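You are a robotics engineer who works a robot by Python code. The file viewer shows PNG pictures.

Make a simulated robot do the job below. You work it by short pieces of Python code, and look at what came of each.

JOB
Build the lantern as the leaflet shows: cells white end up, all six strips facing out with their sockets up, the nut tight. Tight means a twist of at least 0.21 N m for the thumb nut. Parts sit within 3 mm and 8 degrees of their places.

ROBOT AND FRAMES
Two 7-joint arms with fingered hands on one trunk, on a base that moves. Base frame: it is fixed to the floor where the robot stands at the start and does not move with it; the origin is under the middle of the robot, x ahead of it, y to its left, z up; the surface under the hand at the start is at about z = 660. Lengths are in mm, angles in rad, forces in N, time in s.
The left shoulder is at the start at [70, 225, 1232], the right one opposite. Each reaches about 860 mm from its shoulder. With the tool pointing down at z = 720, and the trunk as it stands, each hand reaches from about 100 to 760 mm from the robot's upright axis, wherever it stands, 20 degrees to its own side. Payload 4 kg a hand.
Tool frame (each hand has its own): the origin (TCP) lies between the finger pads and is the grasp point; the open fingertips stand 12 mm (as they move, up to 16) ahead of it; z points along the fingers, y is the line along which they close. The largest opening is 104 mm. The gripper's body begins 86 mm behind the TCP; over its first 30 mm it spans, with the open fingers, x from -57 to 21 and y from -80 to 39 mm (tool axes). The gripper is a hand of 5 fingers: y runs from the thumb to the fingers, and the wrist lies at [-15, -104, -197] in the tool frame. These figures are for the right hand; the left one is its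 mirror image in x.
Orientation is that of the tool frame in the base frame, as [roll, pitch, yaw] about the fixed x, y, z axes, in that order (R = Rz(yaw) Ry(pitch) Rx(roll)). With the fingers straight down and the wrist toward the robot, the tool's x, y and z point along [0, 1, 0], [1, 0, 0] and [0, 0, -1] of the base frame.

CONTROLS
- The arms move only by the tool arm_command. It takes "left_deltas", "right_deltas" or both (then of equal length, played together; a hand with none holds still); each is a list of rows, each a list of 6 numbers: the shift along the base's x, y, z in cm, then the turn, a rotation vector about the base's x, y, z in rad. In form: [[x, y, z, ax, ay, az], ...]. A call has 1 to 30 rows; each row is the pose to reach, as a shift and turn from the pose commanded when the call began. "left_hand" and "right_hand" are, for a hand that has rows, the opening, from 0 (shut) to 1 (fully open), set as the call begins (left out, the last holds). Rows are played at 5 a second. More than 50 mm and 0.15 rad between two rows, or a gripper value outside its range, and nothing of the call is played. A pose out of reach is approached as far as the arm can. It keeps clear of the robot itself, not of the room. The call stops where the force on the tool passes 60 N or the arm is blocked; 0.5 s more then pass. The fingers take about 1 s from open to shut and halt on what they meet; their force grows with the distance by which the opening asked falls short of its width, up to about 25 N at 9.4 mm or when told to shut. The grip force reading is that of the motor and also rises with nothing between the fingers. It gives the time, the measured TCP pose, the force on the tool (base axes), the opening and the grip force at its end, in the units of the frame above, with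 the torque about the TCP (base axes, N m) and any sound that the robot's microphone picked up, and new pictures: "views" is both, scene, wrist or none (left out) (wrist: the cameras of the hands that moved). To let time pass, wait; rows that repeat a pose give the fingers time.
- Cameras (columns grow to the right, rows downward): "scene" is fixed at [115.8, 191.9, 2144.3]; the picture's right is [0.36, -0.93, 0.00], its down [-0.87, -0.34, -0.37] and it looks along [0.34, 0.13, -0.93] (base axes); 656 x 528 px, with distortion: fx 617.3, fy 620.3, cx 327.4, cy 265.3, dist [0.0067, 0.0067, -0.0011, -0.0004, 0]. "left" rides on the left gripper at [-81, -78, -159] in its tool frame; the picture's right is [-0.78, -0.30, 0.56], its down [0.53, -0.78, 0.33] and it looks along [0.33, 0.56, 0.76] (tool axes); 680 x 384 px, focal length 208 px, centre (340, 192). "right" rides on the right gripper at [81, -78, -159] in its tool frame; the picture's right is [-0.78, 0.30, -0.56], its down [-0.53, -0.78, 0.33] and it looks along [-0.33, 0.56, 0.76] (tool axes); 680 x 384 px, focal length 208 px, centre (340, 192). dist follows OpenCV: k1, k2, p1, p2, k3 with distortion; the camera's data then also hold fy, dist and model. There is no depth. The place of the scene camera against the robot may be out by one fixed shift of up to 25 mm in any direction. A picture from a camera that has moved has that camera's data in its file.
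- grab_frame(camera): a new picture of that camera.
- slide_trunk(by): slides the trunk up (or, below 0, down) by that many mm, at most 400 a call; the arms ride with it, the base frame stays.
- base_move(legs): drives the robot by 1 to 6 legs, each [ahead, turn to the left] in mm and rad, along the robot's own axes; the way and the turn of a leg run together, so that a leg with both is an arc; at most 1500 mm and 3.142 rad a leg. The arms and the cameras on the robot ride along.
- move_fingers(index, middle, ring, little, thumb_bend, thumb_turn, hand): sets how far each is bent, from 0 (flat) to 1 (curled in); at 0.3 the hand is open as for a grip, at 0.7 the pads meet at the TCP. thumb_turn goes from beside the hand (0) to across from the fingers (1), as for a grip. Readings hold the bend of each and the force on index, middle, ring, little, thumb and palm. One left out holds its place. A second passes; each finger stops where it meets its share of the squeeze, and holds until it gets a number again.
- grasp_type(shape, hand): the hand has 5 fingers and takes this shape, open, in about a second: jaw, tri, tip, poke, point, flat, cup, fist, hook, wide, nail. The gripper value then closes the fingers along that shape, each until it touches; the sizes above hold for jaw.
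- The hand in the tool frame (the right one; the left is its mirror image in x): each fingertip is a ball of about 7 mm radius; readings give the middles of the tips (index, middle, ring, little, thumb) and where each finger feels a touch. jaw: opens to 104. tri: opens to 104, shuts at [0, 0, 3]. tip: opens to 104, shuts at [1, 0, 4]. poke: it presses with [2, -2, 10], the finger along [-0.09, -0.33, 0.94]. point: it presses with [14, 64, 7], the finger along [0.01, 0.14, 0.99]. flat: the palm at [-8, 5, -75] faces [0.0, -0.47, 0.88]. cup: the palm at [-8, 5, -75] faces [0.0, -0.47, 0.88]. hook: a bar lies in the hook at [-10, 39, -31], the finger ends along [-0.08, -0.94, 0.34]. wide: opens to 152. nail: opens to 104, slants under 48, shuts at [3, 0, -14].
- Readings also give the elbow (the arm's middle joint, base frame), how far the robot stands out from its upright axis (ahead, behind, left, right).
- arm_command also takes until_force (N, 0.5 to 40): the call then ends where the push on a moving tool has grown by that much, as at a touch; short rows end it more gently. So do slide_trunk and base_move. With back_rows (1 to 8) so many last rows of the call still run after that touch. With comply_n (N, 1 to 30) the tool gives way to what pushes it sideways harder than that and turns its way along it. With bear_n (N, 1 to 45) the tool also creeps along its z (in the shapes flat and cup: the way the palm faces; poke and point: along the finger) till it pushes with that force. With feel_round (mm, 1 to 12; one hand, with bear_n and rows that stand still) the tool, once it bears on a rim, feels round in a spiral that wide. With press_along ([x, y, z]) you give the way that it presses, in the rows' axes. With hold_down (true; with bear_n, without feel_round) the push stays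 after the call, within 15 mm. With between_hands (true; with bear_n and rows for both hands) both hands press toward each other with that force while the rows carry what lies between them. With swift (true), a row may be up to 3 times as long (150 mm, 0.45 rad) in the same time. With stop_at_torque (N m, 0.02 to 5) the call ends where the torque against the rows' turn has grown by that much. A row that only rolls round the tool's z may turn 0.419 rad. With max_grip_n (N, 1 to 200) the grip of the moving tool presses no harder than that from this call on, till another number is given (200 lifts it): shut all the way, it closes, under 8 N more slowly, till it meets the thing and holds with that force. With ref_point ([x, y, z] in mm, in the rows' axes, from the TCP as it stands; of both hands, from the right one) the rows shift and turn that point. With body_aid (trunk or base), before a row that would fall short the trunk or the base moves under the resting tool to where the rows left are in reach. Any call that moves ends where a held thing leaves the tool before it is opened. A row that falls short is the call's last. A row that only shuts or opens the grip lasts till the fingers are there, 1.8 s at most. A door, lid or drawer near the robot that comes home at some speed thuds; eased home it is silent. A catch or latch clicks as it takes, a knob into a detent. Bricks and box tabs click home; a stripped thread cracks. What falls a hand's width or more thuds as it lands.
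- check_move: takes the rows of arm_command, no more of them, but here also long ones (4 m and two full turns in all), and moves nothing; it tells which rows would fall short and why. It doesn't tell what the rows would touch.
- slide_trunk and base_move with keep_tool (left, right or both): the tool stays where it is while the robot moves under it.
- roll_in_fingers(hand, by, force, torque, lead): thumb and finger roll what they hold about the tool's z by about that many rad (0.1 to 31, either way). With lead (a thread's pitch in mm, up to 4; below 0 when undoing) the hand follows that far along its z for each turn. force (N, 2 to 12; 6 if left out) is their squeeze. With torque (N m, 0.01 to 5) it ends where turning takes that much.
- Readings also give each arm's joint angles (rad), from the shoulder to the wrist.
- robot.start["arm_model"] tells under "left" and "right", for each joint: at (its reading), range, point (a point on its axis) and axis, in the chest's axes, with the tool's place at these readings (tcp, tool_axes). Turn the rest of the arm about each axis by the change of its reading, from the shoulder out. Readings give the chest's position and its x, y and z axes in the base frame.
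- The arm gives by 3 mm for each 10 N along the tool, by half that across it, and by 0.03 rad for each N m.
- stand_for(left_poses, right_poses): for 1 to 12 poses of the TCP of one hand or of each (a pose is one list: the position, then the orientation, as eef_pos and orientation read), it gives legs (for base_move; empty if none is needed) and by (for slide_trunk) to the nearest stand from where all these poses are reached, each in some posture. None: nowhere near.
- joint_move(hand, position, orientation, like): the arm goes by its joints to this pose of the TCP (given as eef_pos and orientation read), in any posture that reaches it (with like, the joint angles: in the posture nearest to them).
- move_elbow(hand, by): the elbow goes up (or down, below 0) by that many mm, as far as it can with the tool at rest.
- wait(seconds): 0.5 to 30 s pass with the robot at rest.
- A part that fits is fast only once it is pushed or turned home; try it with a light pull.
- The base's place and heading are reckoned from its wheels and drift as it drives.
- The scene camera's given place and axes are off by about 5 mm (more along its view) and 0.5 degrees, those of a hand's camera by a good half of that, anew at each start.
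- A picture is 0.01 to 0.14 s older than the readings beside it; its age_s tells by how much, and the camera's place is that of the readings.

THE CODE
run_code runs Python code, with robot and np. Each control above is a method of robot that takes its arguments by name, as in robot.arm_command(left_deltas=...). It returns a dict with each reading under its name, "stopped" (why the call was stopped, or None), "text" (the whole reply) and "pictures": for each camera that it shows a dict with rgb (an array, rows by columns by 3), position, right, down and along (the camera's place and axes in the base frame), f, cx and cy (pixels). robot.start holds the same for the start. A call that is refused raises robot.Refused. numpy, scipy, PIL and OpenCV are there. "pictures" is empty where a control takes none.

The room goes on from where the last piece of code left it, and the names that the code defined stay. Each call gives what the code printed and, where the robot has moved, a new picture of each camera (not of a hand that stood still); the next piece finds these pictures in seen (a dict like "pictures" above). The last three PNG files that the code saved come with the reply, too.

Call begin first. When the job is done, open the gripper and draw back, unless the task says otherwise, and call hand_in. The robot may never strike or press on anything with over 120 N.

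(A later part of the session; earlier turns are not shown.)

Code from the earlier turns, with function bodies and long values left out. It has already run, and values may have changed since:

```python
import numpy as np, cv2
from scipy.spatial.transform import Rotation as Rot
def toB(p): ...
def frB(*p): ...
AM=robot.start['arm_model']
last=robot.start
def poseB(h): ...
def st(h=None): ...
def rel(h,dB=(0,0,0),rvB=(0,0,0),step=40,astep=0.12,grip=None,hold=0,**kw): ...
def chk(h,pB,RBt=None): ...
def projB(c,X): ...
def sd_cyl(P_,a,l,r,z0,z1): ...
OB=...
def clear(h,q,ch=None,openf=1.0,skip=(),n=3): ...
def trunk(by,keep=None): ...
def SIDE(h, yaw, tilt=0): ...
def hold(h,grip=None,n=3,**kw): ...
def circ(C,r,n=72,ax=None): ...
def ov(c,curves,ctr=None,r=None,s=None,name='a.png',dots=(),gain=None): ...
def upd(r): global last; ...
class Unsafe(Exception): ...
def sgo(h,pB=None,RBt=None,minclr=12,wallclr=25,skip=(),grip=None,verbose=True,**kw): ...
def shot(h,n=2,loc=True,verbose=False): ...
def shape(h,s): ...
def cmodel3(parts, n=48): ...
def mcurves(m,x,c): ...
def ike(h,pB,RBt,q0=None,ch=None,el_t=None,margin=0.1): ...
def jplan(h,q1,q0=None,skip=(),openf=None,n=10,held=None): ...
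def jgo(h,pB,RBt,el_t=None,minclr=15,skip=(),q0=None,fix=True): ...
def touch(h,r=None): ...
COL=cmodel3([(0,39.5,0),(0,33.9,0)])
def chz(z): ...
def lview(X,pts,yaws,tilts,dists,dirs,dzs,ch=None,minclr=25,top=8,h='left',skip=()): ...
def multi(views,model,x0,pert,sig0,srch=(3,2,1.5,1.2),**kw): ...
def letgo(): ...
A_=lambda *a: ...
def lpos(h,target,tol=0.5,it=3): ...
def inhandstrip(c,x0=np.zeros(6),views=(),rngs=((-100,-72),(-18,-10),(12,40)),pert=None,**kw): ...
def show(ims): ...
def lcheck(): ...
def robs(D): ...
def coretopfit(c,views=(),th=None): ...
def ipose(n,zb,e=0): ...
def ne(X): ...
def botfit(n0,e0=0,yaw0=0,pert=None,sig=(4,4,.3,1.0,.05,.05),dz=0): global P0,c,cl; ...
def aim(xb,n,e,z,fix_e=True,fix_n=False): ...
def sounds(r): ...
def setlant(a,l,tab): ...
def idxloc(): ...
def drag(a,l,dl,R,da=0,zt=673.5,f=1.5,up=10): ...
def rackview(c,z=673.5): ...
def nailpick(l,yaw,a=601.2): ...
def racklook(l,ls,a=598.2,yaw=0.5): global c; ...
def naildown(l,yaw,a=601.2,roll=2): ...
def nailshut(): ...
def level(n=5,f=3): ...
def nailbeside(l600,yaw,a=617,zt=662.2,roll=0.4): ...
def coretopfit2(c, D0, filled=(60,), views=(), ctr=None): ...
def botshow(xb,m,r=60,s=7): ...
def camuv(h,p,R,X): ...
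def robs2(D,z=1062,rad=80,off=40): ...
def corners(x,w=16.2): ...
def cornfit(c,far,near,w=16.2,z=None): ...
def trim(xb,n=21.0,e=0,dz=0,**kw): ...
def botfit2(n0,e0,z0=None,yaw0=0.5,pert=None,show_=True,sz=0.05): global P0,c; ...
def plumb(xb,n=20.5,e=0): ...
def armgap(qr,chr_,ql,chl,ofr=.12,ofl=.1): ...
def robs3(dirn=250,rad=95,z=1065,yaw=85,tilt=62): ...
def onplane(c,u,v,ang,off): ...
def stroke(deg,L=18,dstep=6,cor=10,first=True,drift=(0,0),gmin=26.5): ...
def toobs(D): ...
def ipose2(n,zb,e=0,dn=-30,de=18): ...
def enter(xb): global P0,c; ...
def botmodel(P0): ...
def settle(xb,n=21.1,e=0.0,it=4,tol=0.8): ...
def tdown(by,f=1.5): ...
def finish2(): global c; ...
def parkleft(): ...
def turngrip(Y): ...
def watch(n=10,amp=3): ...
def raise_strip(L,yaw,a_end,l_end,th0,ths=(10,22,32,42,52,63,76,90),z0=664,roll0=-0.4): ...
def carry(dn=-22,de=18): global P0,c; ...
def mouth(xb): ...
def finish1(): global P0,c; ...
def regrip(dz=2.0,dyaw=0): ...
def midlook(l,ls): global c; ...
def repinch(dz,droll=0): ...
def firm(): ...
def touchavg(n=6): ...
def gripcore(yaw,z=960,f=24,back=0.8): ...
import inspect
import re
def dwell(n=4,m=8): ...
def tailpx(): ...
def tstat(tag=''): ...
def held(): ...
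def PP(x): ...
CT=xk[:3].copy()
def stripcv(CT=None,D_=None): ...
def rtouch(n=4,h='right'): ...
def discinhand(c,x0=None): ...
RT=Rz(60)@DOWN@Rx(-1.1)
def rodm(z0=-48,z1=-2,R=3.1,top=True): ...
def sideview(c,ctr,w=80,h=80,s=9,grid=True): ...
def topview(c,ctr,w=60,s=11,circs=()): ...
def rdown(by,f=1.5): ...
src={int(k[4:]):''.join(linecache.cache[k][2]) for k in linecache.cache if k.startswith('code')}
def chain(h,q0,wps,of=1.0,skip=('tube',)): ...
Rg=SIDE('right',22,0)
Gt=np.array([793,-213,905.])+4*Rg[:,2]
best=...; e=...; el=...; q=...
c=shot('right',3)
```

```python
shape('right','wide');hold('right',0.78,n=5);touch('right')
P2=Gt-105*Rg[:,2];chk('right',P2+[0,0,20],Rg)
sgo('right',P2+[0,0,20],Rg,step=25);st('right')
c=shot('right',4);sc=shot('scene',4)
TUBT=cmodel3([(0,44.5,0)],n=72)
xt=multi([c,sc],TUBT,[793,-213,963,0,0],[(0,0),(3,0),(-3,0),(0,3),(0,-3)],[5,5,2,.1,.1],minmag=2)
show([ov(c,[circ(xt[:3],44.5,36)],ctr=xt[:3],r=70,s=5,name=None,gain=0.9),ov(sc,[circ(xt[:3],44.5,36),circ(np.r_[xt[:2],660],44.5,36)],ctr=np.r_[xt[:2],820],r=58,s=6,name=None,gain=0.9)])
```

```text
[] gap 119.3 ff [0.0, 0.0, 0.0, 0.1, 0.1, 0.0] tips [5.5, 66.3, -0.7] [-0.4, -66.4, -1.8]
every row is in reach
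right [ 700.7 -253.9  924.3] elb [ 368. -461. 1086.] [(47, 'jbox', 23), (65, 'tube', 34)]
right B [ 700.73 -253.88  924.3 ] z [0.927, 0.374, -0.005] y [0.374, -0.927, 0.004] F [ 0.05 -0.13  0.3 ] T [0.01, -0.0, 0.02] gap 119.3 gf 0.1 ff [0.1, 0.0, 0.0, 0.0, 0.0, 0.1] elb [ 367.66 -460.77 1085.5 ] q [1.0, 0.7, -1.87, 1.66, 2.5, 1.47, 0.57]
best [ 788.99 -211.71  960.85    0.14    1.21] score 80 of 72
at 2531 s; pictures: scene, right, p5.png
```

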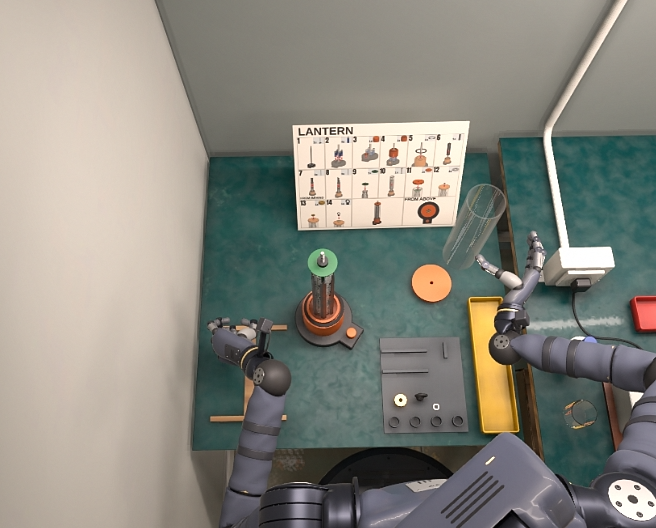

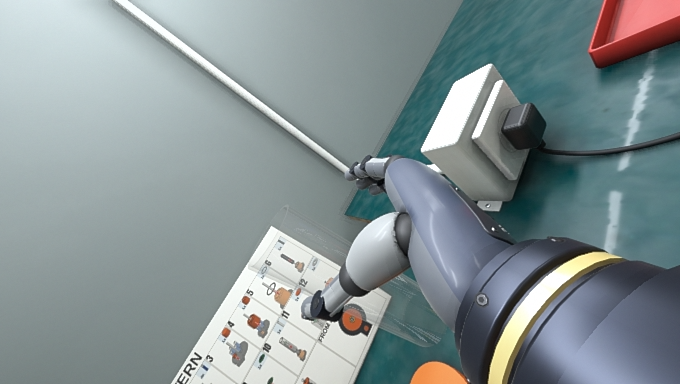

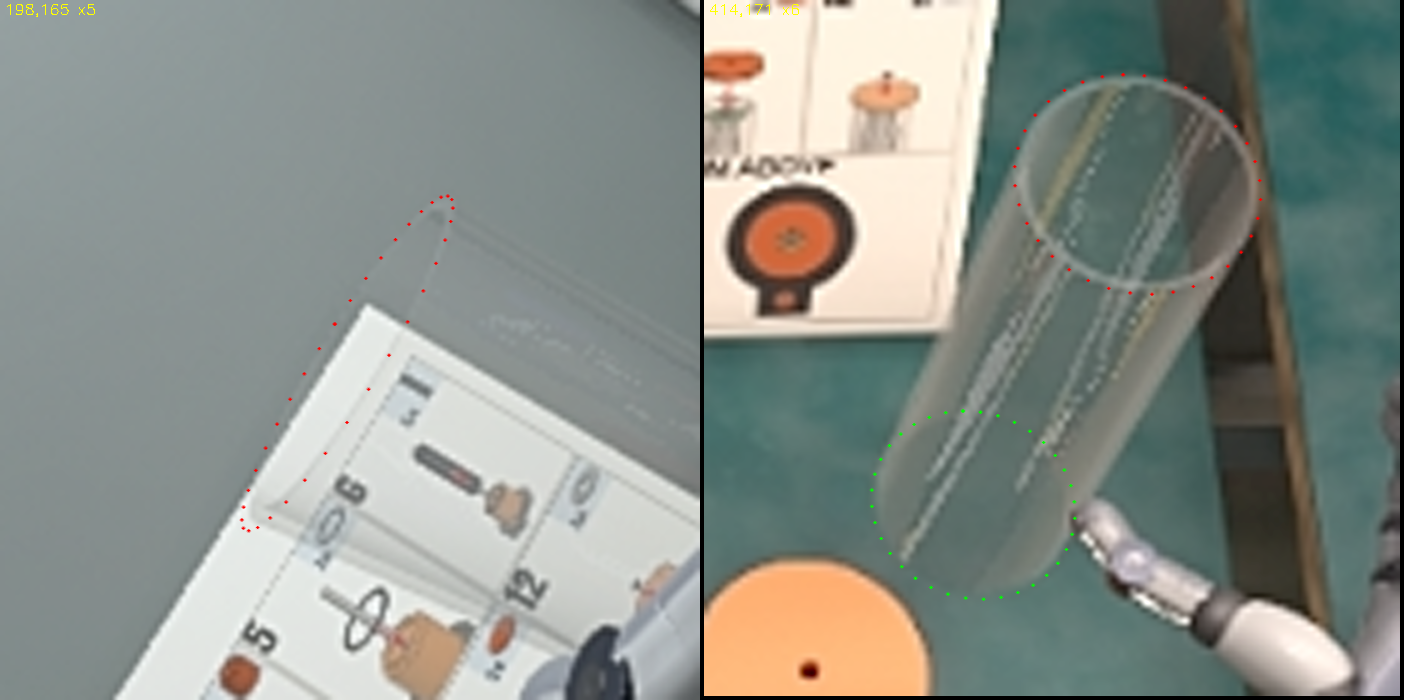

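```python
TU=np.array([789.0,-211.7,961,44.2]);OB['tube']=lambda P_:sd_cyl(P_,TU[0],TU[1],TU[3],660,TU[2])
Gt=A_(TU[0],TU[1],905)+4*Rg[:,2]
sgo('right',Gt-70*Rg[:,2],Rg,step=15,skip=('tube',));lpos('right',Gt-60*Rg[:,2],tol=1)
r=sgo('right',Gt,Rg,step=8,skip=('tube',),until_force=2.5);print(r['stopped']);touch('right')
lpos('right',Gt,tol=0.8);print(poseB('right')[0].round(1),Gt.round(1))
r=hold('right',0.0,n=9,max_grip_n=14);touch('right');st('right');print(last['right_fingertips'])
r=rel('right',[0,0,15],step=5,hold=3);st('right');print(toB(r['right_mean force']));rtouch(4)
```

```text
right [ 728.  -235.8  905.7] elb [ 384. -432. 1072.] [(48, 'jbox', 23), (72, 'bottle', 61)]
right [ 793.7 -210.   904.8] elb [ 406. -382. 1064.] [(69, 'jbox', 23), (83, 'bottle', 59)]
None
[] gap 119.3 ff [0.1, 0.0, 0.0, 0.0, 0.1, 0.0] tips [5.5, 66.3, -0.7] [-0.4, -66.4, -1.8]
[ 792.5 -211.2  906. ] [ 792.7 -210.2  905. ]
['right_touch: [[6.0, 41.6, -1.5], [-10.5, 41.0, 1.5], [-27.2, 40.8, -0.1], [-43.0, 37.8, -21.4], [-0.4, -44.9, -6.9]]'] gap 78.2 ff [8.3, 4.1, 1.6, 5.8, 17.4, 0.0] tips [5.7, 45.4, 4.0] [0.1, -48.0, 3.0]
right B [ 792.85 -211.71  905.8 ] z [0.927, 0.376, -0.005] y [0.376, -0.927, 0.012] F [ 1.09 -0.23 -0.1 ] T [-0.22, 0.02, 0.09] gap 78.2 gf 14.2 ff [8.3, 4.1, 1.6, 5.8, 17.4, 0.0] elb [ 404.26 -384.57 1068.1 ] q [1.0, 0.44, -1.78, 1.22, 2.54, 1.26, 0.6]
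[[5.7, 45.4, 4.0], [-11.1, 45.0, 3.9], [-26.0, 46.6, 0.4], [-43.4, 45.7, -13.9], [0.1, -48.0, 3.0]]
right B [ 793.7  -212.27  919.2 ] z [0.927, 0.375, -0.002] y [0.375, -0.927, 0.005] F [ 0.2  -0.84 -1.8 ] T [0.02, -0.04, 0.0] gap 76.9 gf 13.7 ff [8.3, 3.5, 1.8, 5.3, 18.6, 0.1] elb [ 405.56 -393.22 1072.8 ] q [1.02, 0.47, -1.76, 1.27, 2.56, 1.27, 0.56]
[-0.03 -0.1  -2.85]
[[6.2, 41.5, -1.7], [-10.7, 40.3, 2.2], [-26.9, 41.6, -0.4], [-43.4, 37.8, -21.5], [-0.7, -44.6, -7.8]] 78.8 14.2 [8.9, 5.0, 2.8, 0.3, 17.0, 0.1]
at 2546 s; pictures: scene, right
```

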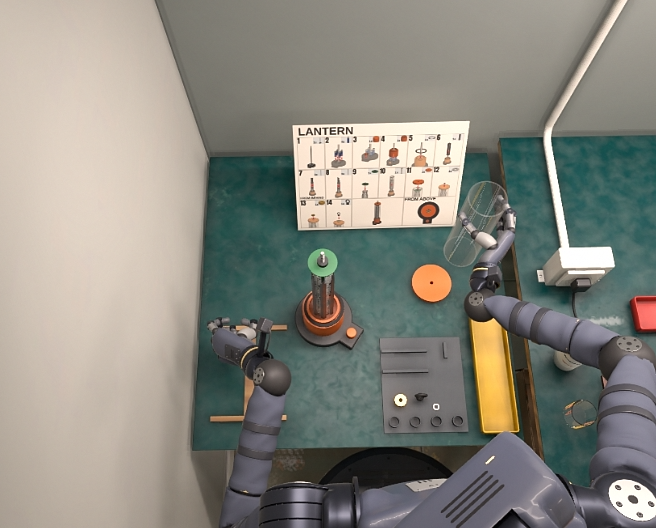

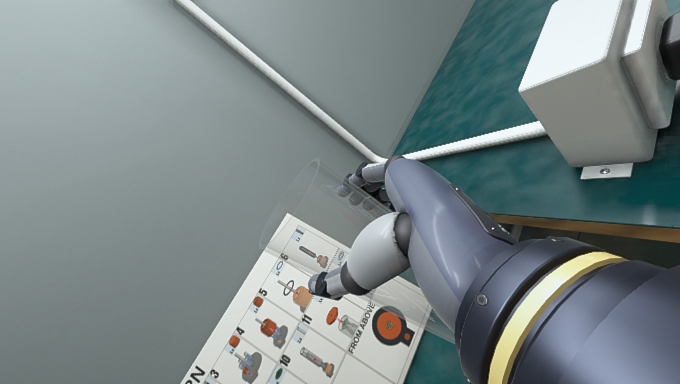

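```python
OB.pop('tube',None)
rtouch(8)
def rheld():
    if last['right_finger forces'][4]<2:raise Unsafe('lost')
for k in range(3):
    by=min(70,1436-last['chest position'][2])
    if by<2:break
    r=upd(robot.slide_trunk(by=float(by),until_force=15,keep_tool='left'));print(r['stopped'],r['chest position'][2],r['right_finger forces']);rheld()
rtouch(3);print(lcheck())
def chkw(h,wps):
    p0,R0=poseB(h);rows=[]
    pp,Rp_=p0,R0
    for P_,R_ in wps:
        rv=Rot.from_matrix(R_@Rp_.T).as_rotvec();n=int(max(1,np.ceil(np.linalg.norm(P_-pp)/50),np.ceil(np.linalg.norm(rv)/0.2)))
        for i in range(1,n+1):
            Pi=pp+(P_-pp)*i/n;Ri=Rot.from_rotvec(rv*i/n).as_matrix()@Rp_
            rows.append([float(x) for x in np.r_[frB(Pi-p0)/10,frB(Rot.from_matrix(Ri@R0.T).as_rotvec())]])
        pp,Rp_=P_,R_
    r=robot.check_move(**{h+'_deltas':rows[:30]});print(len(rows),r['text'].split('\n')[0][:400])
for yp in(40,50,60):
    chkw('right',[(A_(740,-120,1358),SIDE('right',(22+yp)/2,0)),(A_(CT[0],CT[1],1358),SIDE('right',yp,0)),(A_(CT[0],CT[1],1200),SIDE('right',yp,0))])
```

```text
[[5.8, 41.5, -1.2], [-11.5, 40.7, 1.5], [-27.5, 40.5, 1.1], [-43.4, 36.6, -21.6], [0.2, -44.9, -8.0]] 77.3 14.1 [7.7, 4.1, 1.7, 6.0, 19.0, 0.0]
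None 1301.7 [8.9, 5.5, 2.3, 1.2, 17.4, 0.0]
None 1371.6 [8.5, 5.4, 2.6, 1.7, 17.7, 0.0]
None 1437.8 [8.8, 4.4, 2.1, 4.3, 18.8, 0.1]
[[6.2, 42.3, -1.8], [-10.9, 40.4, 1.7], [-27.1, 41.9, 0.1], [-43.4, 37.4, -20.8], [0.3, -45.2, -8.0]] 76.9 14.2 [8.5, 5.4, 2.0, 2.2, 17.9, 0.0]
[ 133.58  263.48 1117.4 ]
16 every row is in reach
16 every row is in reach
16 every row is in reach
at 2566 s; pictures: scene, right
```

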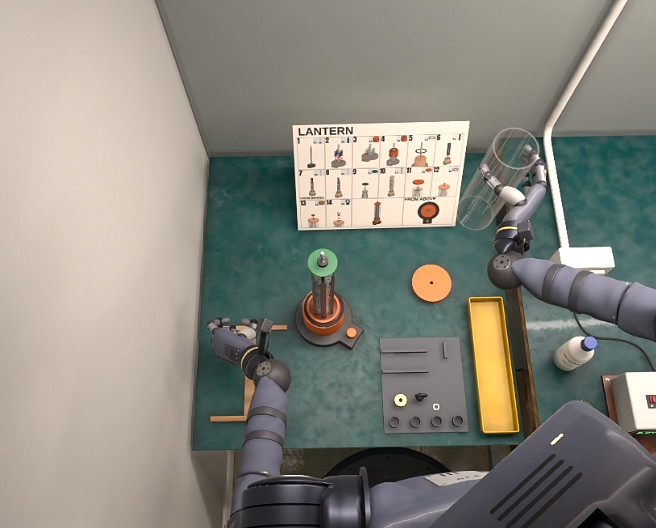

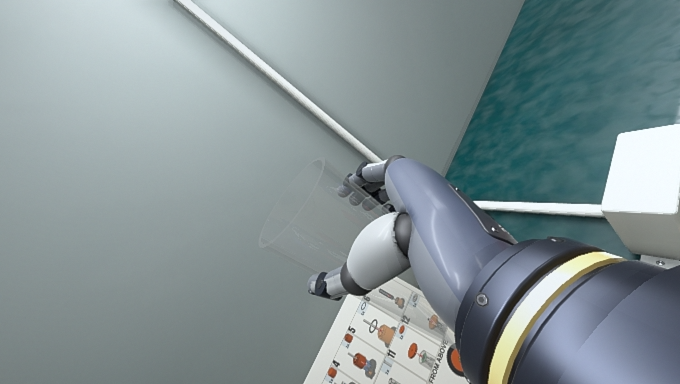

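```python
sgo('left',A_(640,310,990),SIDE('left',-25,5),step=30,astep=0.1,wallclr=20);print(lcheck())
sgo('left',A_(690,245,1010),SIDE('left',-58,0),step=25,astep=0.1,wallclr=20);print(lcheck())
Rp=SIDE('right',50,0)
sgo('right',A_(745,-130,1230),SIDE('right',33,0),step=15,astep=0.04);rheld()
sgo('right',A_(690,20,1270),SIDE('right',45,0),step=15,astep=0.04);rtouch(2);st('right')
cl=shot('left',4);sc=shot('scene',4);cr=shot('right',4);p,R=poseB('right');TT=np.array([0,-1.6,-4.]);Ct=p+R@TT
show([ov(cl,[circ(Ct-[0,0,245],44,36)],ctr=Ct-[0,0,215],r=110,s=4,name=None,gain=0.9),ov(sc,[circ(Ct-[0,0,245],44,36),circ(Ct+[0,0,56],44,36)],ctr=Ct-[0,0,80],r=70,s=6,name=None,gain=0.9)])
```

```text
left [640.4 311.  992.2] elb [ 155.  172. 1110.] [(73, 'wall', 41), (107, 'core', 34)]
[ 155.16  172.27 1110.1 ]
left [ 691.   246.7 1009.1] elb [ 227.  291. 1133.] [(58, 'wall', 65), (64, 'core', 34)]
[ 226.63  291.1  1133.3 ]
right [ 744.4 -131.8 1230.8] elb [ 411. -424. 1320.] [(277, 'rod', 34), (278, 'core', 44)]
right [ 690.6   20.6 1268.1] elb [ 446. -346. 1317.] [(189, 'rod', 34), (214, 'core', 44)]
[[7.4, 42.8, -2.1], [-11.2, 42.2, 1.6], [-27.0, 42.0, -0.2], [-43.9, 38.2, -21.1], [-0.4, -43.8, -8.0]] 77.8 14.3 [9.4, 4.9, 2.0, 1.4, 17.2, 0.0]
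right B [ 690.63   20.79 1267.9 ] z [0.709, 0.705, 0.001] y [0.705, -0.709, -0.002] F [ 0.66  0.81 -3.6 ] T [-0.0, -0.01, 0.02] gap 77.8 gf 14.3 ff [9.4, 4.9, 2.0, 1.4, 17.2, 0.0] elb [ 446.17 -345.6  1316.6 ] q [1.19, 0.32, -1.73, 1.79, 2.69, 1.4, 0.18]
at 2577 s; pictures: scene, right, left, p6.png
```

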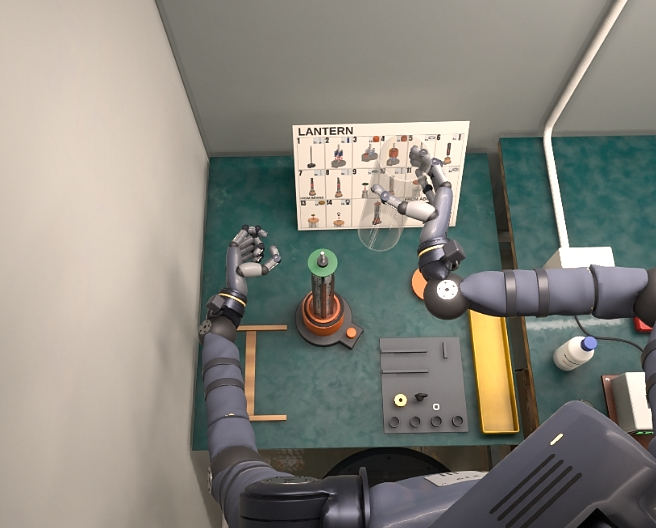

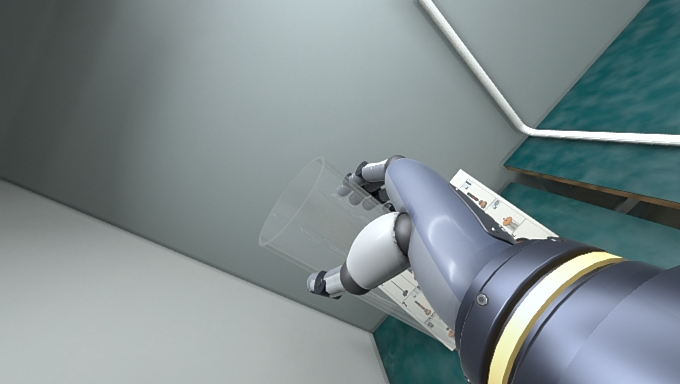

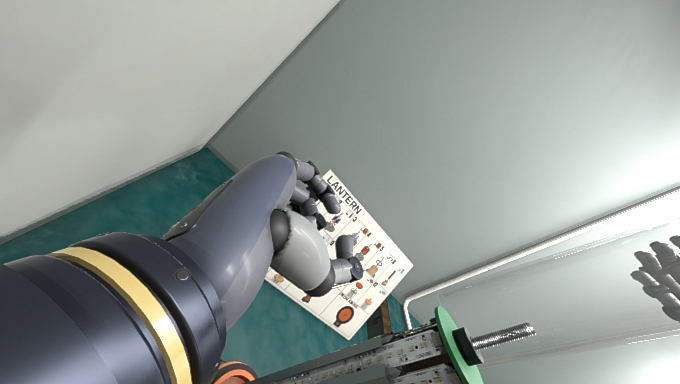

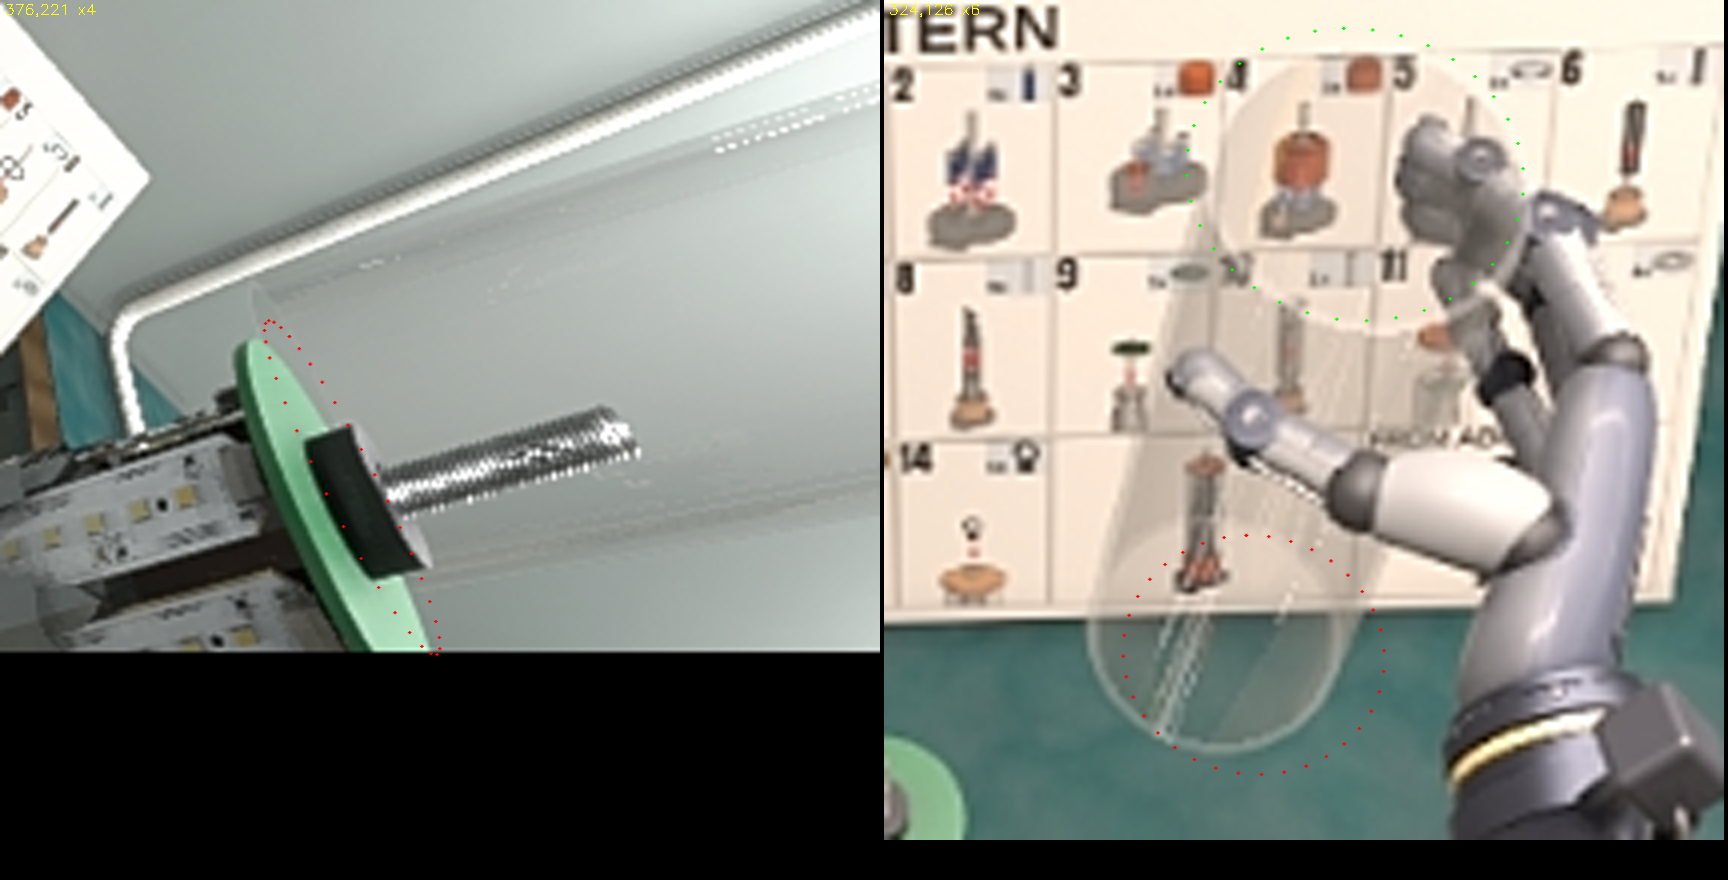

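```python
def tubem(L=301,R=43.8,n=60,sil=True,rims=(0,1)):
    def m(x,c):
        Q=Rot.from_rotvec(np.radians([x[3],x[4],0])).as_matrix();t=np.linspace(0,2*np.pi,n,endpoint=False);P_=[];N=[]
        for k in rims:
            P_.append(np.c_[R*np.cos(t),R*np.sin(t),0*t+k*L]);N.append(np.c_[R*np.cos(t+.01),R*np.sin(t+.01),0*t+k*L])
        if sil:
            cp=Q.T@(toB(c['position'])-x[:3]);d=np.hypot(*cp[:2]);a0=np.arctan2(cp[1],cp[0]);da=np.arccos(min(R/d,.999));zs=np.linspace(5,L-5,30)
            for s in(-1,1):
                u=R*np.array([np.cos(a0+s*da),np.sin(a0+s*da)]);P_.append(np.c_[np.tile(u,(30,1)),zs]);N.append(np.c_[np.tile(u,(30,1)),zs+1])
        P_=np.vstack(P_)@Q.T+x[:3];N=np.vstack(N)@Q.T+x[:3]
        uv=projB(c,P_);H,W=c['rgb'].shape[:2];V=(uv[:,0]>3)&(uv[:,0]<W-3)&(uv[:,1]>3)&(uv[:,1]<H-3)&((frB(P_)-c['position'])@c['along']>10)
        return P_,N,V
    return m
TM=tubem()
b0=Ct-[0,0,245]+[9,12,0];u0=np.array([-15,-16,301.]);x0=np.r_[b0,np.degrees(-u0[1]/301),np.degrees(u0[0]/301)]
xt=multi([sc,cl,cr],TM,x0,[(0,0),(2,0),(-2,0),(0,2),(0,-2)],[6,6,4,2,2],minmag=1.5)
def tubeax(x):return Rot.from_rotvec(np.radians([x[3],x[4],0])).apply([0,0,1])
print('in tool: bottom',(R.T@(xt[:3]-p)).round(1),'axis',(R.T@tubeax(xt)).round(3))
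show([ov(cl,mcurves(TM,xt,cl),ctr=Ct-[0,0,175],r=110,s=3,name=None,gain=0.9),ov(sc,mcurves(TM,xt,sc),ctr=Ct-[0,0,80],r=66,s=5,name=None,gain=0.9),ov(cr,mcurves(TM,xt,cr),ctr=Ct-[0,0,20],r=110,s=3,name=None,gain=0.9)])
```

```text
best [ 695.58   31.24 1022.27    3.31   -2.01] score 205 of 180
in tool: bottom [-245.6   -3.5   10.7] axis [ 1.    0.01 -0.07]
at 2577 s; pictures: p0.png
```

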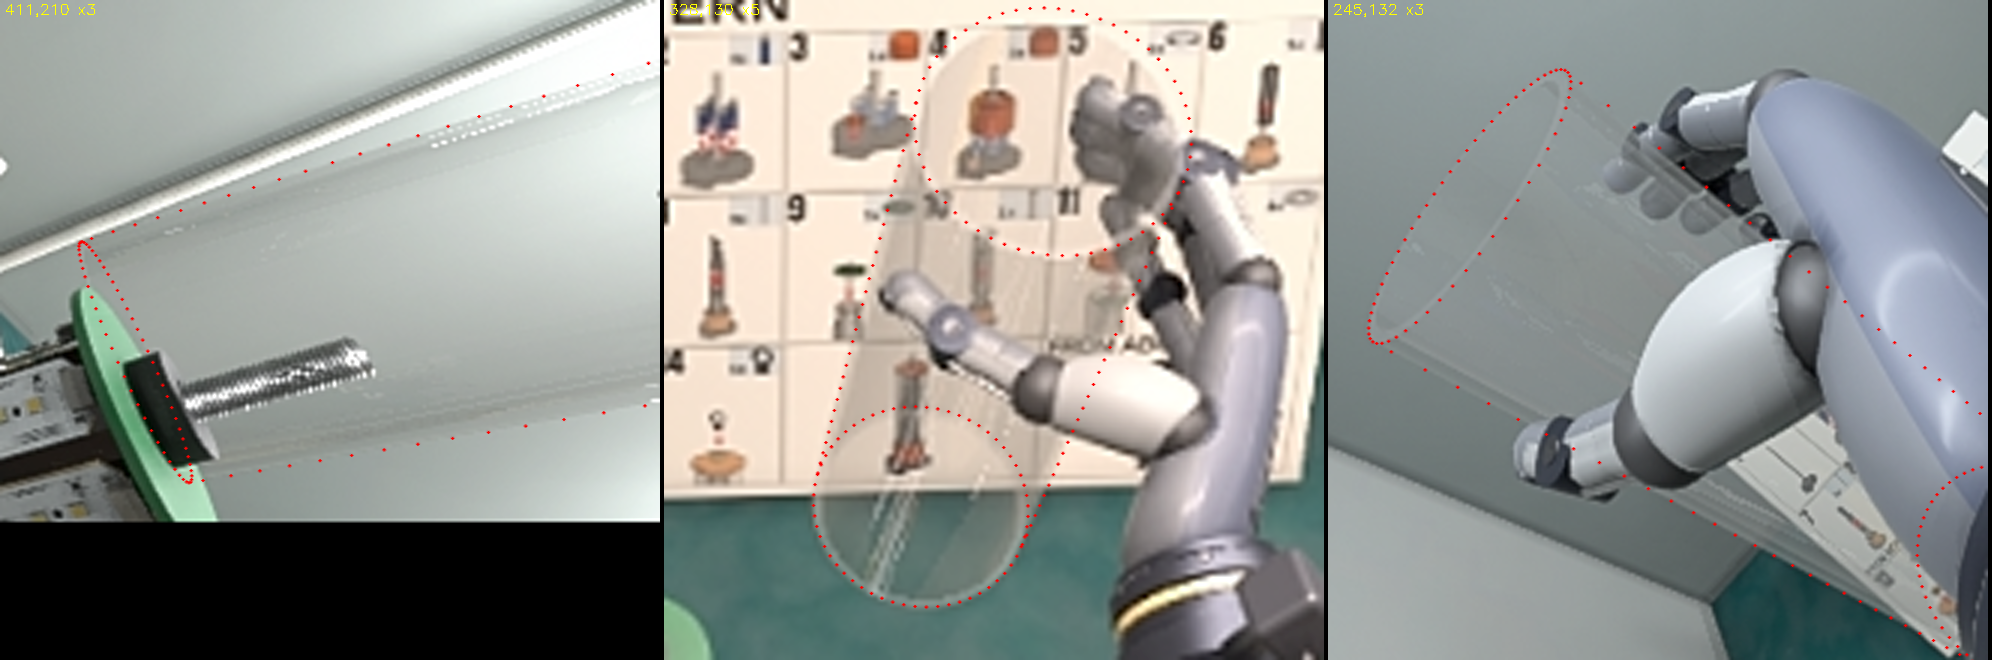

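```python
def settube(x):
    global TBt,TAx
    p,R=poseB('right');TBt=R.T@(x[:3]-p);TAx=R.T@tubeax(x);print('in tool',TBt.round(1),TAx.round(3))
def tubepose(B,yaw=50):
    R0=SIDE('right',yaw,0);u=R0@TAx;rv=np.cross(u,[0,0,1.]);R1=Rot.from_rotvec(rv).as_matrix()@R0
    return np.array(B,float)-R1@TBt,R1
def tubenow():
    p,R=poseB('right');u=R@TAx;return np.r_[p+R@TBt,np.degrees(-u[1]),np.degrees(u[0])]
settube(xt)
sgo('right',*tubepose([675,45,1115],48),step=12,astep=0.03);rheld()
sgo('right',*tubepose([CT[0],CT[1],1115]),step=10,astep=0.03);rtouch(2);st('right')
cl=shot('left',4);sc=shot('scene',4);cr=shot('right',4);x0=tubenow();print(x0)
xt=multi([sc,cl,cr],TM,x0,[(0,0),(2,0),(-2,0),(0,2),(0,-2)],[4,4,2,1,1],minmag=1.5)
show([ov(cl,mcurves(TM,xt,cl),ctr=xt[:3]-[0,0,15],r=110,s=3,name=None,gain=0.9),ov(sc,mcurves(TM,xt,sc),ctr=xt[:3]+[0,0,150],r=66,s=5,name=None,gain=0.9),ov(cr,mcurves(TM,xt,cr),ctr=xt[:3]+[0,0,225],r=110,s=3,name=None,gain=0.9)])
```

```text
in tool [-245.6   -3.5   10.7] [ 1.    0.01 -0.07]
right [ 677.5   50.2 1362.6] elb [ 443. -333. 1302.] [(266, 'rod', 34), (292, 'core', 44)]
right [ 624.5  153.1 1360.1] elb [ 437. -230. 1276.] [(220, 'rod', 27), (256, 'core', 27)]
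[[6.2, 43.3, -2.2], [-11.6, 42.0, 1.9], [-28.4, 43.6, 0.1], [0.2, -44.2, -8.1]] 77.8 14.1 [9.8, 5.1, 2.0, 0.1, 16.7, 0.1]
right B [ 623.92  153.1  1361.1 ] z [0.64, 0.765, -0.07] y [0.767, -0.641, 0.011] F [ 0.28  0.42 -1.5 ] T [0.05, -0.03, -0.04] gap 77.8 gf 14.1 ff [9.8, 5.1, 2.0, 0.1, 16.7, 0.1] elb [ 436.5  -231.29 1278.1 ] q [1.05, -0.03, -1.38, 1.8, 2.74, 1.49, -0.35]
[ 619.15  148.61 1115.29   -0.09    0.34]
best [ 619.01  146.82 1113.83   -0.68    0.54] score 184 of 180
at 2583 s; pictures: scene, right, p1.png
```

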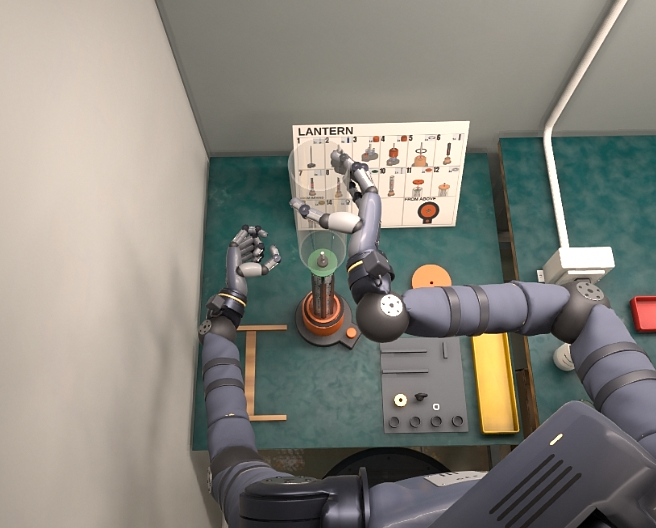

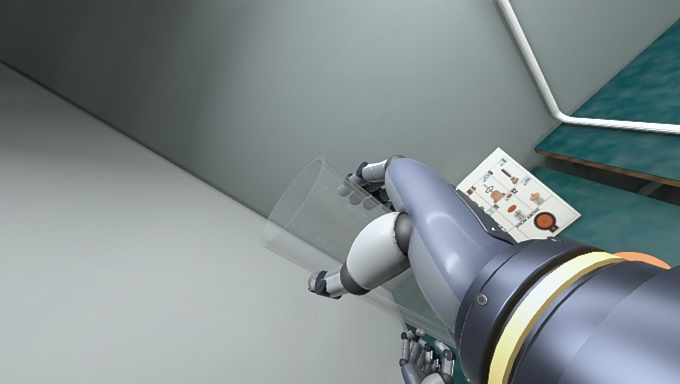

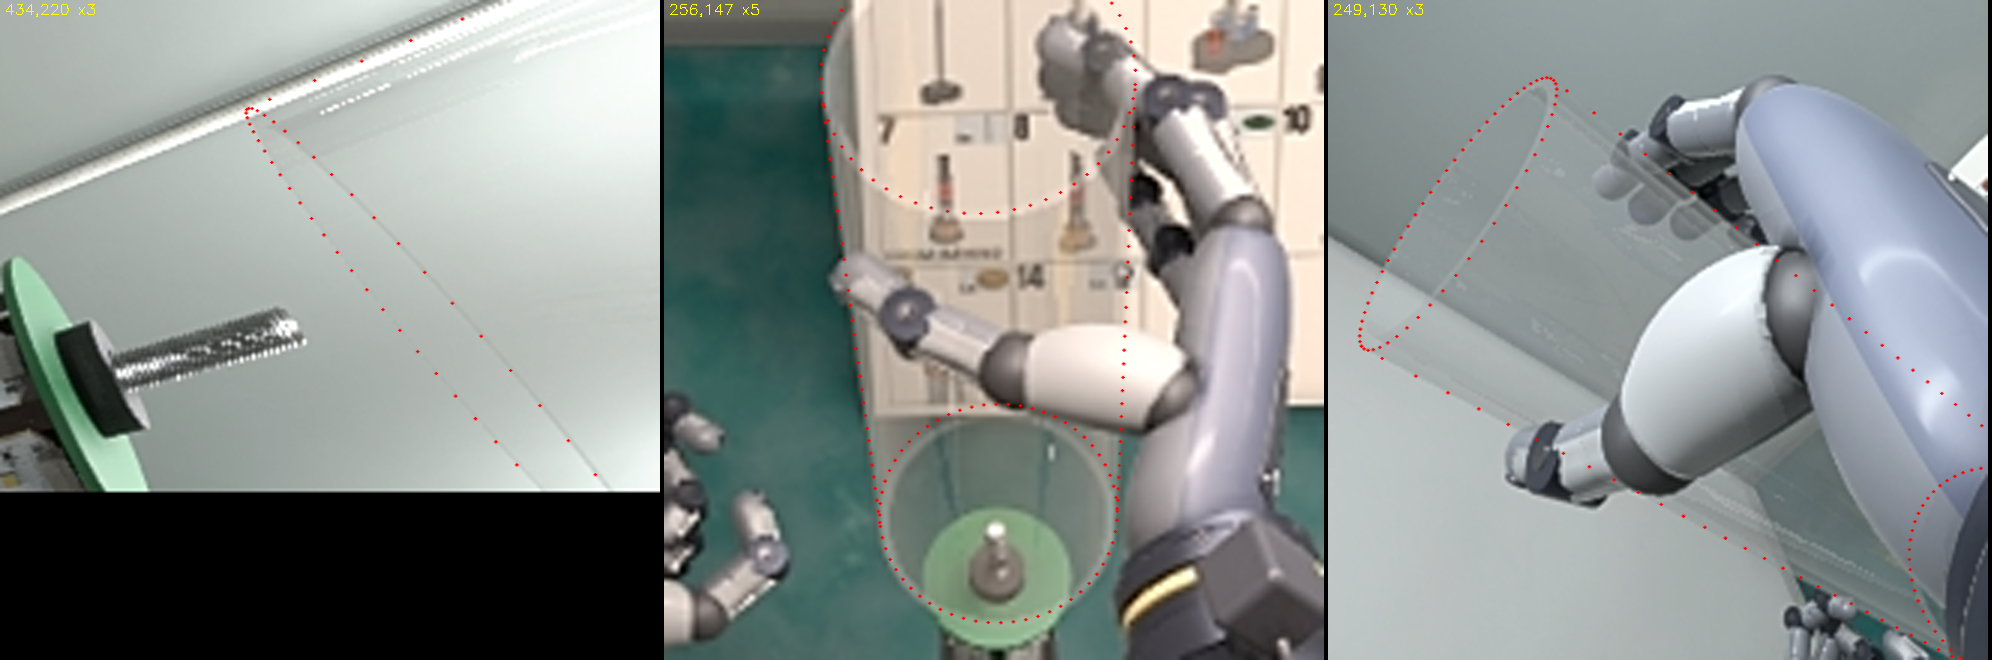

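```python
settube(xt)
r=sgo('right',*tubepose([CT[0],CT[1],1070]),step=8,astep=0.02,until_force=3);print(r['stopped'],tubenow().round(1))
r=sgo('right',*tubepose([CT[0],CT[1],1000]),step=8,astep=0.02,until_force=3);print(r['stopped'],tubenow().round(1));rtouch(2)
OB['core']=lambda P_:sd_cyl(P_,CT[0],CT[1],44,754,1065)
sgo('left',A_(640,320,990),SIDE('left',-25,5),step=30,astep=0.1,wallclr=20);parkleft();print(lcheck())
for by in(90,95):
    r=rdown(by,3);print(tubenow().round(1),lcheck());rheld()
    if r['stopped']:break
X=A_(CT[0],CT[1],760);pts=np.vstack([circ(X,50,12)])
LV=lview(X,pts,range(-60,31,10),(20,35,50,65,80),(90,110,130),range(110,211,12),(70,100,130),top=12,minclr=25)
```

```text
in tool [-247.2   -2.5    9.3] [ 1.    0.01 -0.06]
right [ 621.1  149.5 1318.5] elb [ 427. -239. 1260.] [(178, 'rod', 27), (213, 'core', 27)]
None [ 618.8  147.4 1071.1    0.3   -0.1]
right [ 622.3  151.9 1247.9] elb [ 411. -244. 1236.] [(109, 'rod', 27), (142, 'core', 27)]
None [ 619.1  148.7 1000.5    0.     0.1]
[[5.9, 43.0, -2.2], [-10.4, 41.8, 1.8], [-26.6, 41.8, 0.8], [-43.2, 37.3, -20.0], [0.2, -44.3, -7.9]] 76.9 13.7 [9.5, 4.7, 2.4, 1.2, 17.3, 0.1]
left [638.6 320.1 989.9] elb [ 149.  194. 1106.] [(62, 'wall', 41), (103, 'core', 34)]
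left [570.2 340.  849.8] elb [ 126.  247. 1112.] plan [ 131.  250. 1112.] [(66, 'wall', 41, 0.1), (96, 'core', 51, 1.0)]
[ 126.48  247.04 1111.9 ]
None [ 0.1  1.8 -2.4] [ 622.   152.6 1157.6]
[618.8 149.3 910.2   0.    0.1] [ 105.28  267.24 1032.7 ]
None [ 0.8 -0.8 -2.1] [ 622.1  152.6 1061.4]
[618.9 149.3 814.    0.    0.1] [104.56 287.01 943.6 ]
90 -60 80 170 130 [574. 247. 718.] [478. 150.] [(25, 'core', 51), (41, 'base', 34)] [-0.08  0.19 -0.04  1.65 -0.08 -0.95  0.73]
90 -60 80 182 130 [573. 228. 718.] [444. 151.] [(27, 'core', 51), (32, 'base', 34)] [-0.08  0.19 -0.09  1.66 -0.13 -0.97  0.8 ]
90 -50 80 182 130 [558. 234. 718.] [473. 150.] [(26, 'core', 51), (39, 'base', 34)] [-0.11  0.19 -0.13  1.7  -0.26 -1.05  1.04]
90 -50 80 194 130 [561. 216. 718.] [440. 152.] [(27, 'core', 51), (30, 'base', 6)] [-0.09  0.19 -0.19  1.69 -0.29 -1.07  1.1 ]
90 -40 80 182 130 [542. 238. 718.] [506. 153.] [(25, 'core', 51), (47, 'table', 34)] [-0.13  0.19 -0.18  1.73 -0.37 -1.15  1.26]
90 -40 80 194 130 [545. 219. 718.] [468. 150.] [(26, 'core', 51), (38, 'base', 34)] [-0.1   0.2  -0.24  1.72 -0.39 -1.18  1.32]
90 -40 80 206 130 [551. 202. 718.] [436. 153.] [(27, 'core', 51), (29, 'base', 6)] [-0.07  0.2  -0.31  1.69 -0.41 -1.22  1.37]
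90 -30 80 194 130 [528. 220. 718.] [501. 152.] [(25, 'core', 51), (46, 'base', 34)] [-0.11  0.2  -0.29  1.73 -0.47 -1.31  1.52]
90 -30 80 206 130 [535. 202. 718.] [464. 150.] [(26, 'core', 51), (36, 'base', 34)] [-0.07  0.2  -0.36  1.7  -0.47 -1.35  1.57]
90 -20 80 206 130 [519. 200. 718.] [495. 151.] [(25, 'core', 51), (44, 'base', 34)] [-0.05  0.2  -0.42  1.7  -0.5  -1.49  1.76]
110 -60 65 134 130 [610. 270. 711.] [537. 213.] [(40, 'table', 34), (43, 'base', 34)] [-0.02  0.18  0.14  1.48  0.32 -0.73  0.45]
110 -60 65 146 130 [595. 252. 711.] [498. 189.] [(32, 'base', 34), (40, 'table', 34)] [-0.07  0.18  0.1   1.54  0.27 -0.72  0.54]
at 2607 s; pictures: scene, right, left
```

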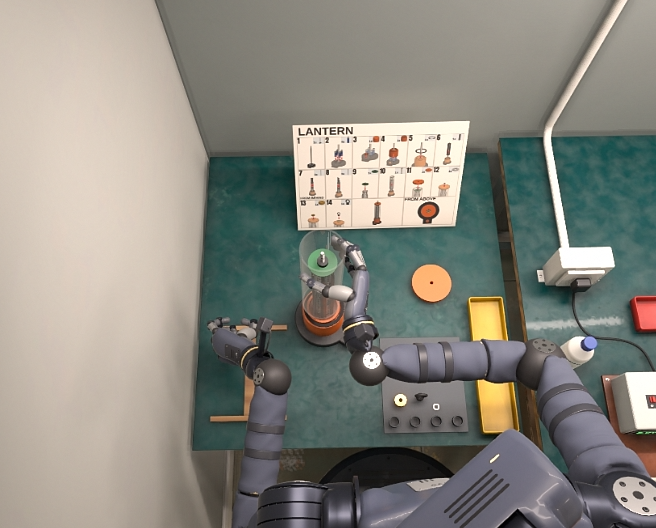

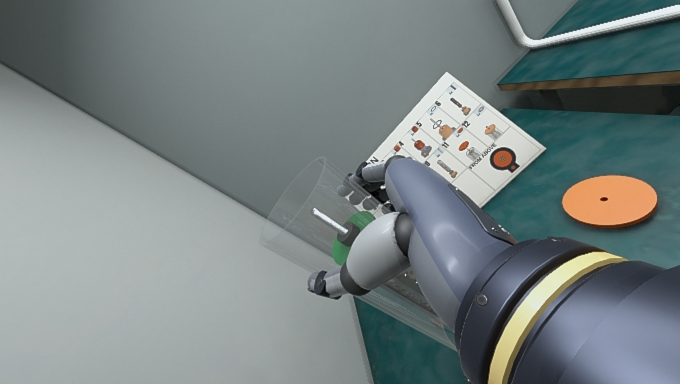

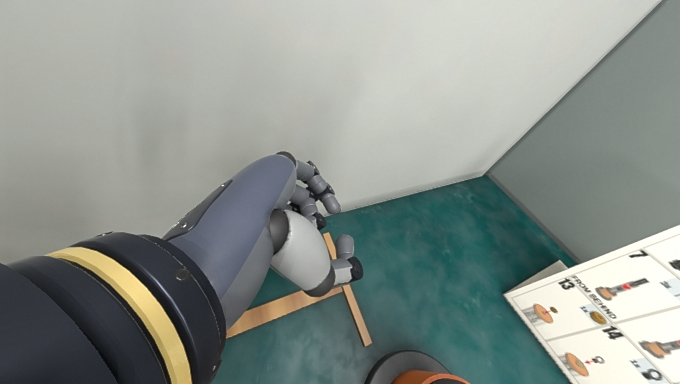

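```python
RV=SIDE('left',-58,65)
sgo('left',A_(590,300,790),SIDE('left',-35,60),step=25,astep=0.1,wallclr=20);print(lcheck())
sgo('left',A_(596,256,718),RV,step=15,astep=0.1,wallclr=20,minclr=18,until_force=4);print(lcheck())
print(armgap(last['right_joint angles'],chz(last['chest position'][2]-60),last['left_joint angles'],None,ofr=.8,ofl=.2))
r=rdown(36,3);print(tubenow().round(1),lcheck())
cl=shot('left',5);sc=shot('scene',4);cr=shot('right',4);x0=tubenow()
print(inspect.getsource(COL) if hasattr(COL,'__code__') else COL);print([l for k in sorted(src) for l in src[k].split('\n') if re.match(r'\s*(COL|RING|HOUS)\s*=',l)])
show([ov(cl,mcurves(TM,x0,cl),ctr=A_(CT[0],CT[1],765),r=110,s=4,name=None,gain=0.8)])
```

```text
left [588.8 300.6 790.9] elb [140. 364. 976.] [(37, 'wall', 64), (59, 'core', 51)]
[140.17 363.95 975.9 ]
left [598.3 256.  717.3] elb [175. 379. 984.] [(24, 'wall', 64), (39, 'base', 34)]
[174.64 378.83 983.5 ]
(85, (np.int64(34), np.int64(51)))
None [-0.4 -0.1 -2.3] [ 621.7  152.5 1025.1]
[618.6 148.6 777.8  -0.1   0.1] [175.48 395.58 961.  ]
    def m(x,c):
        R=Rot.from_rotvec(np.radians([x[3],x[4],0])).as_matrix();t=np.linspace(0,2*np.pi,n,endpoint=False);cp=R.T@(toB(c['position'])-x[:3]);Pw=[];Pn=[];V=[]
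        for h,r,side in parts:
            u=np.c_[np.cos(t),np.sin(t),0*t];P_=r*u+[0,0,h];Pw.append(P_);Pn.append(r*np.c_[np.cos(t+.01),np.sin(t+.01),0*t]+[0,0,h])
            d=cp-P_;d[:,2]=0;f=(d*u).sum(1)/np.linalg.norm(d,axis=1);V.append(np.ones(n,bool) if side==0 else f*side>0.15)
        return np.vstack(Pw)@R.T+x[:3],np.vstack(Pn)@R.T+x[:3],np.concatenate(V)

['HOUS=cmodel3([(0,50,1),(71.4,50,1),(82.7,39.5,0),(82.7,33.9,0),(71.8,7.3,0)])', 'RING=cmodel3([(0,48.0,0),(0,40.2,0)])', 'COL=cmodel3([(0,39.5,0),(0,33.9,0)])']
at 2616 s; pictures: scene, right, left, p2.png
```

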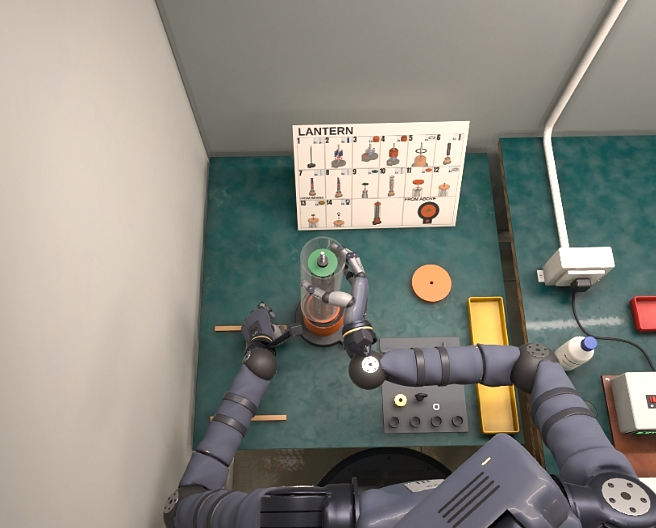

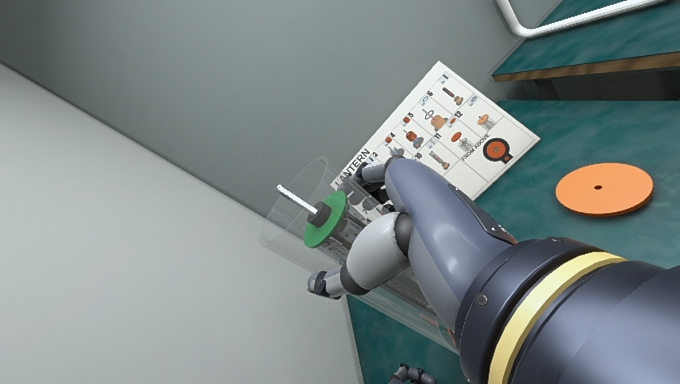

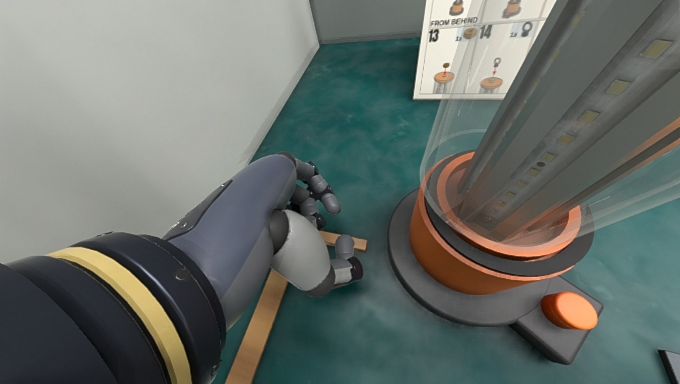

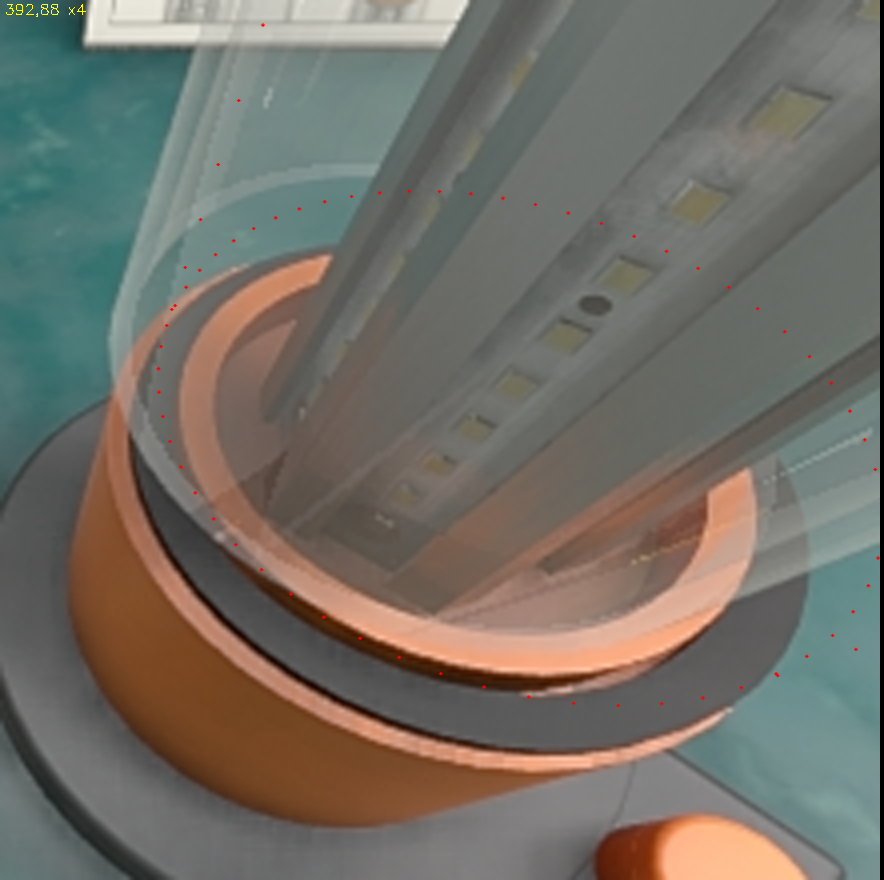

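```python
print(toB(last['left_ft_force']).round(1))
for k in range(3):
    r=upd(robot.move_elbow(hand='left',by=-35));e=lcheck();print(e,r['stopped'])
    if e[1]<290:break
cl=shot('left',5);sc=shot('scene',4);cr=shot('right',4);x0=tubenow()
xc=multi([cl],COL,[CT[0],CT[1],765,0,0],[(0,0),(2,0),(-2,0),(0,2),(0,-2)],[4,4,2,.1,.1])
TMi=tubem(R=43.6)
xt=multi([cl,cr],TMi,x0+[4,7,0,1.5,-1,],[(0,0),(3,0),(-3,0),(0,3),(0,-3),(3,3),(-3,3)],[6,6,2,1.5,1.5],minmag=1.5,srch=(4,3,2,1.5))
show([ov(cl,mcurves(TMi,xt,cl)+mcurves(COL,xc,cl),ctr=A_(CT[0],CT[1],765),r=110,s=4,name=None,gain=0.8),ov(cr,mcurves(TMi,xt,cr),ctr=xt[:3]+[0,0,265],r=88,s=5,name=None,gain=0.9)])
```

```text
[0.4 0.4 0. ]
[157.39 347.22 923.9 ] None
[149.11 258.37 892.5 ] None
best [622.08 147.2  763.83   0.07   0.  ] score 62 of 96
best [621.93 154.89 778.9    1.24  -0.49] score 103 of 73
at 2618 s; pictures: scene, p3.png
```

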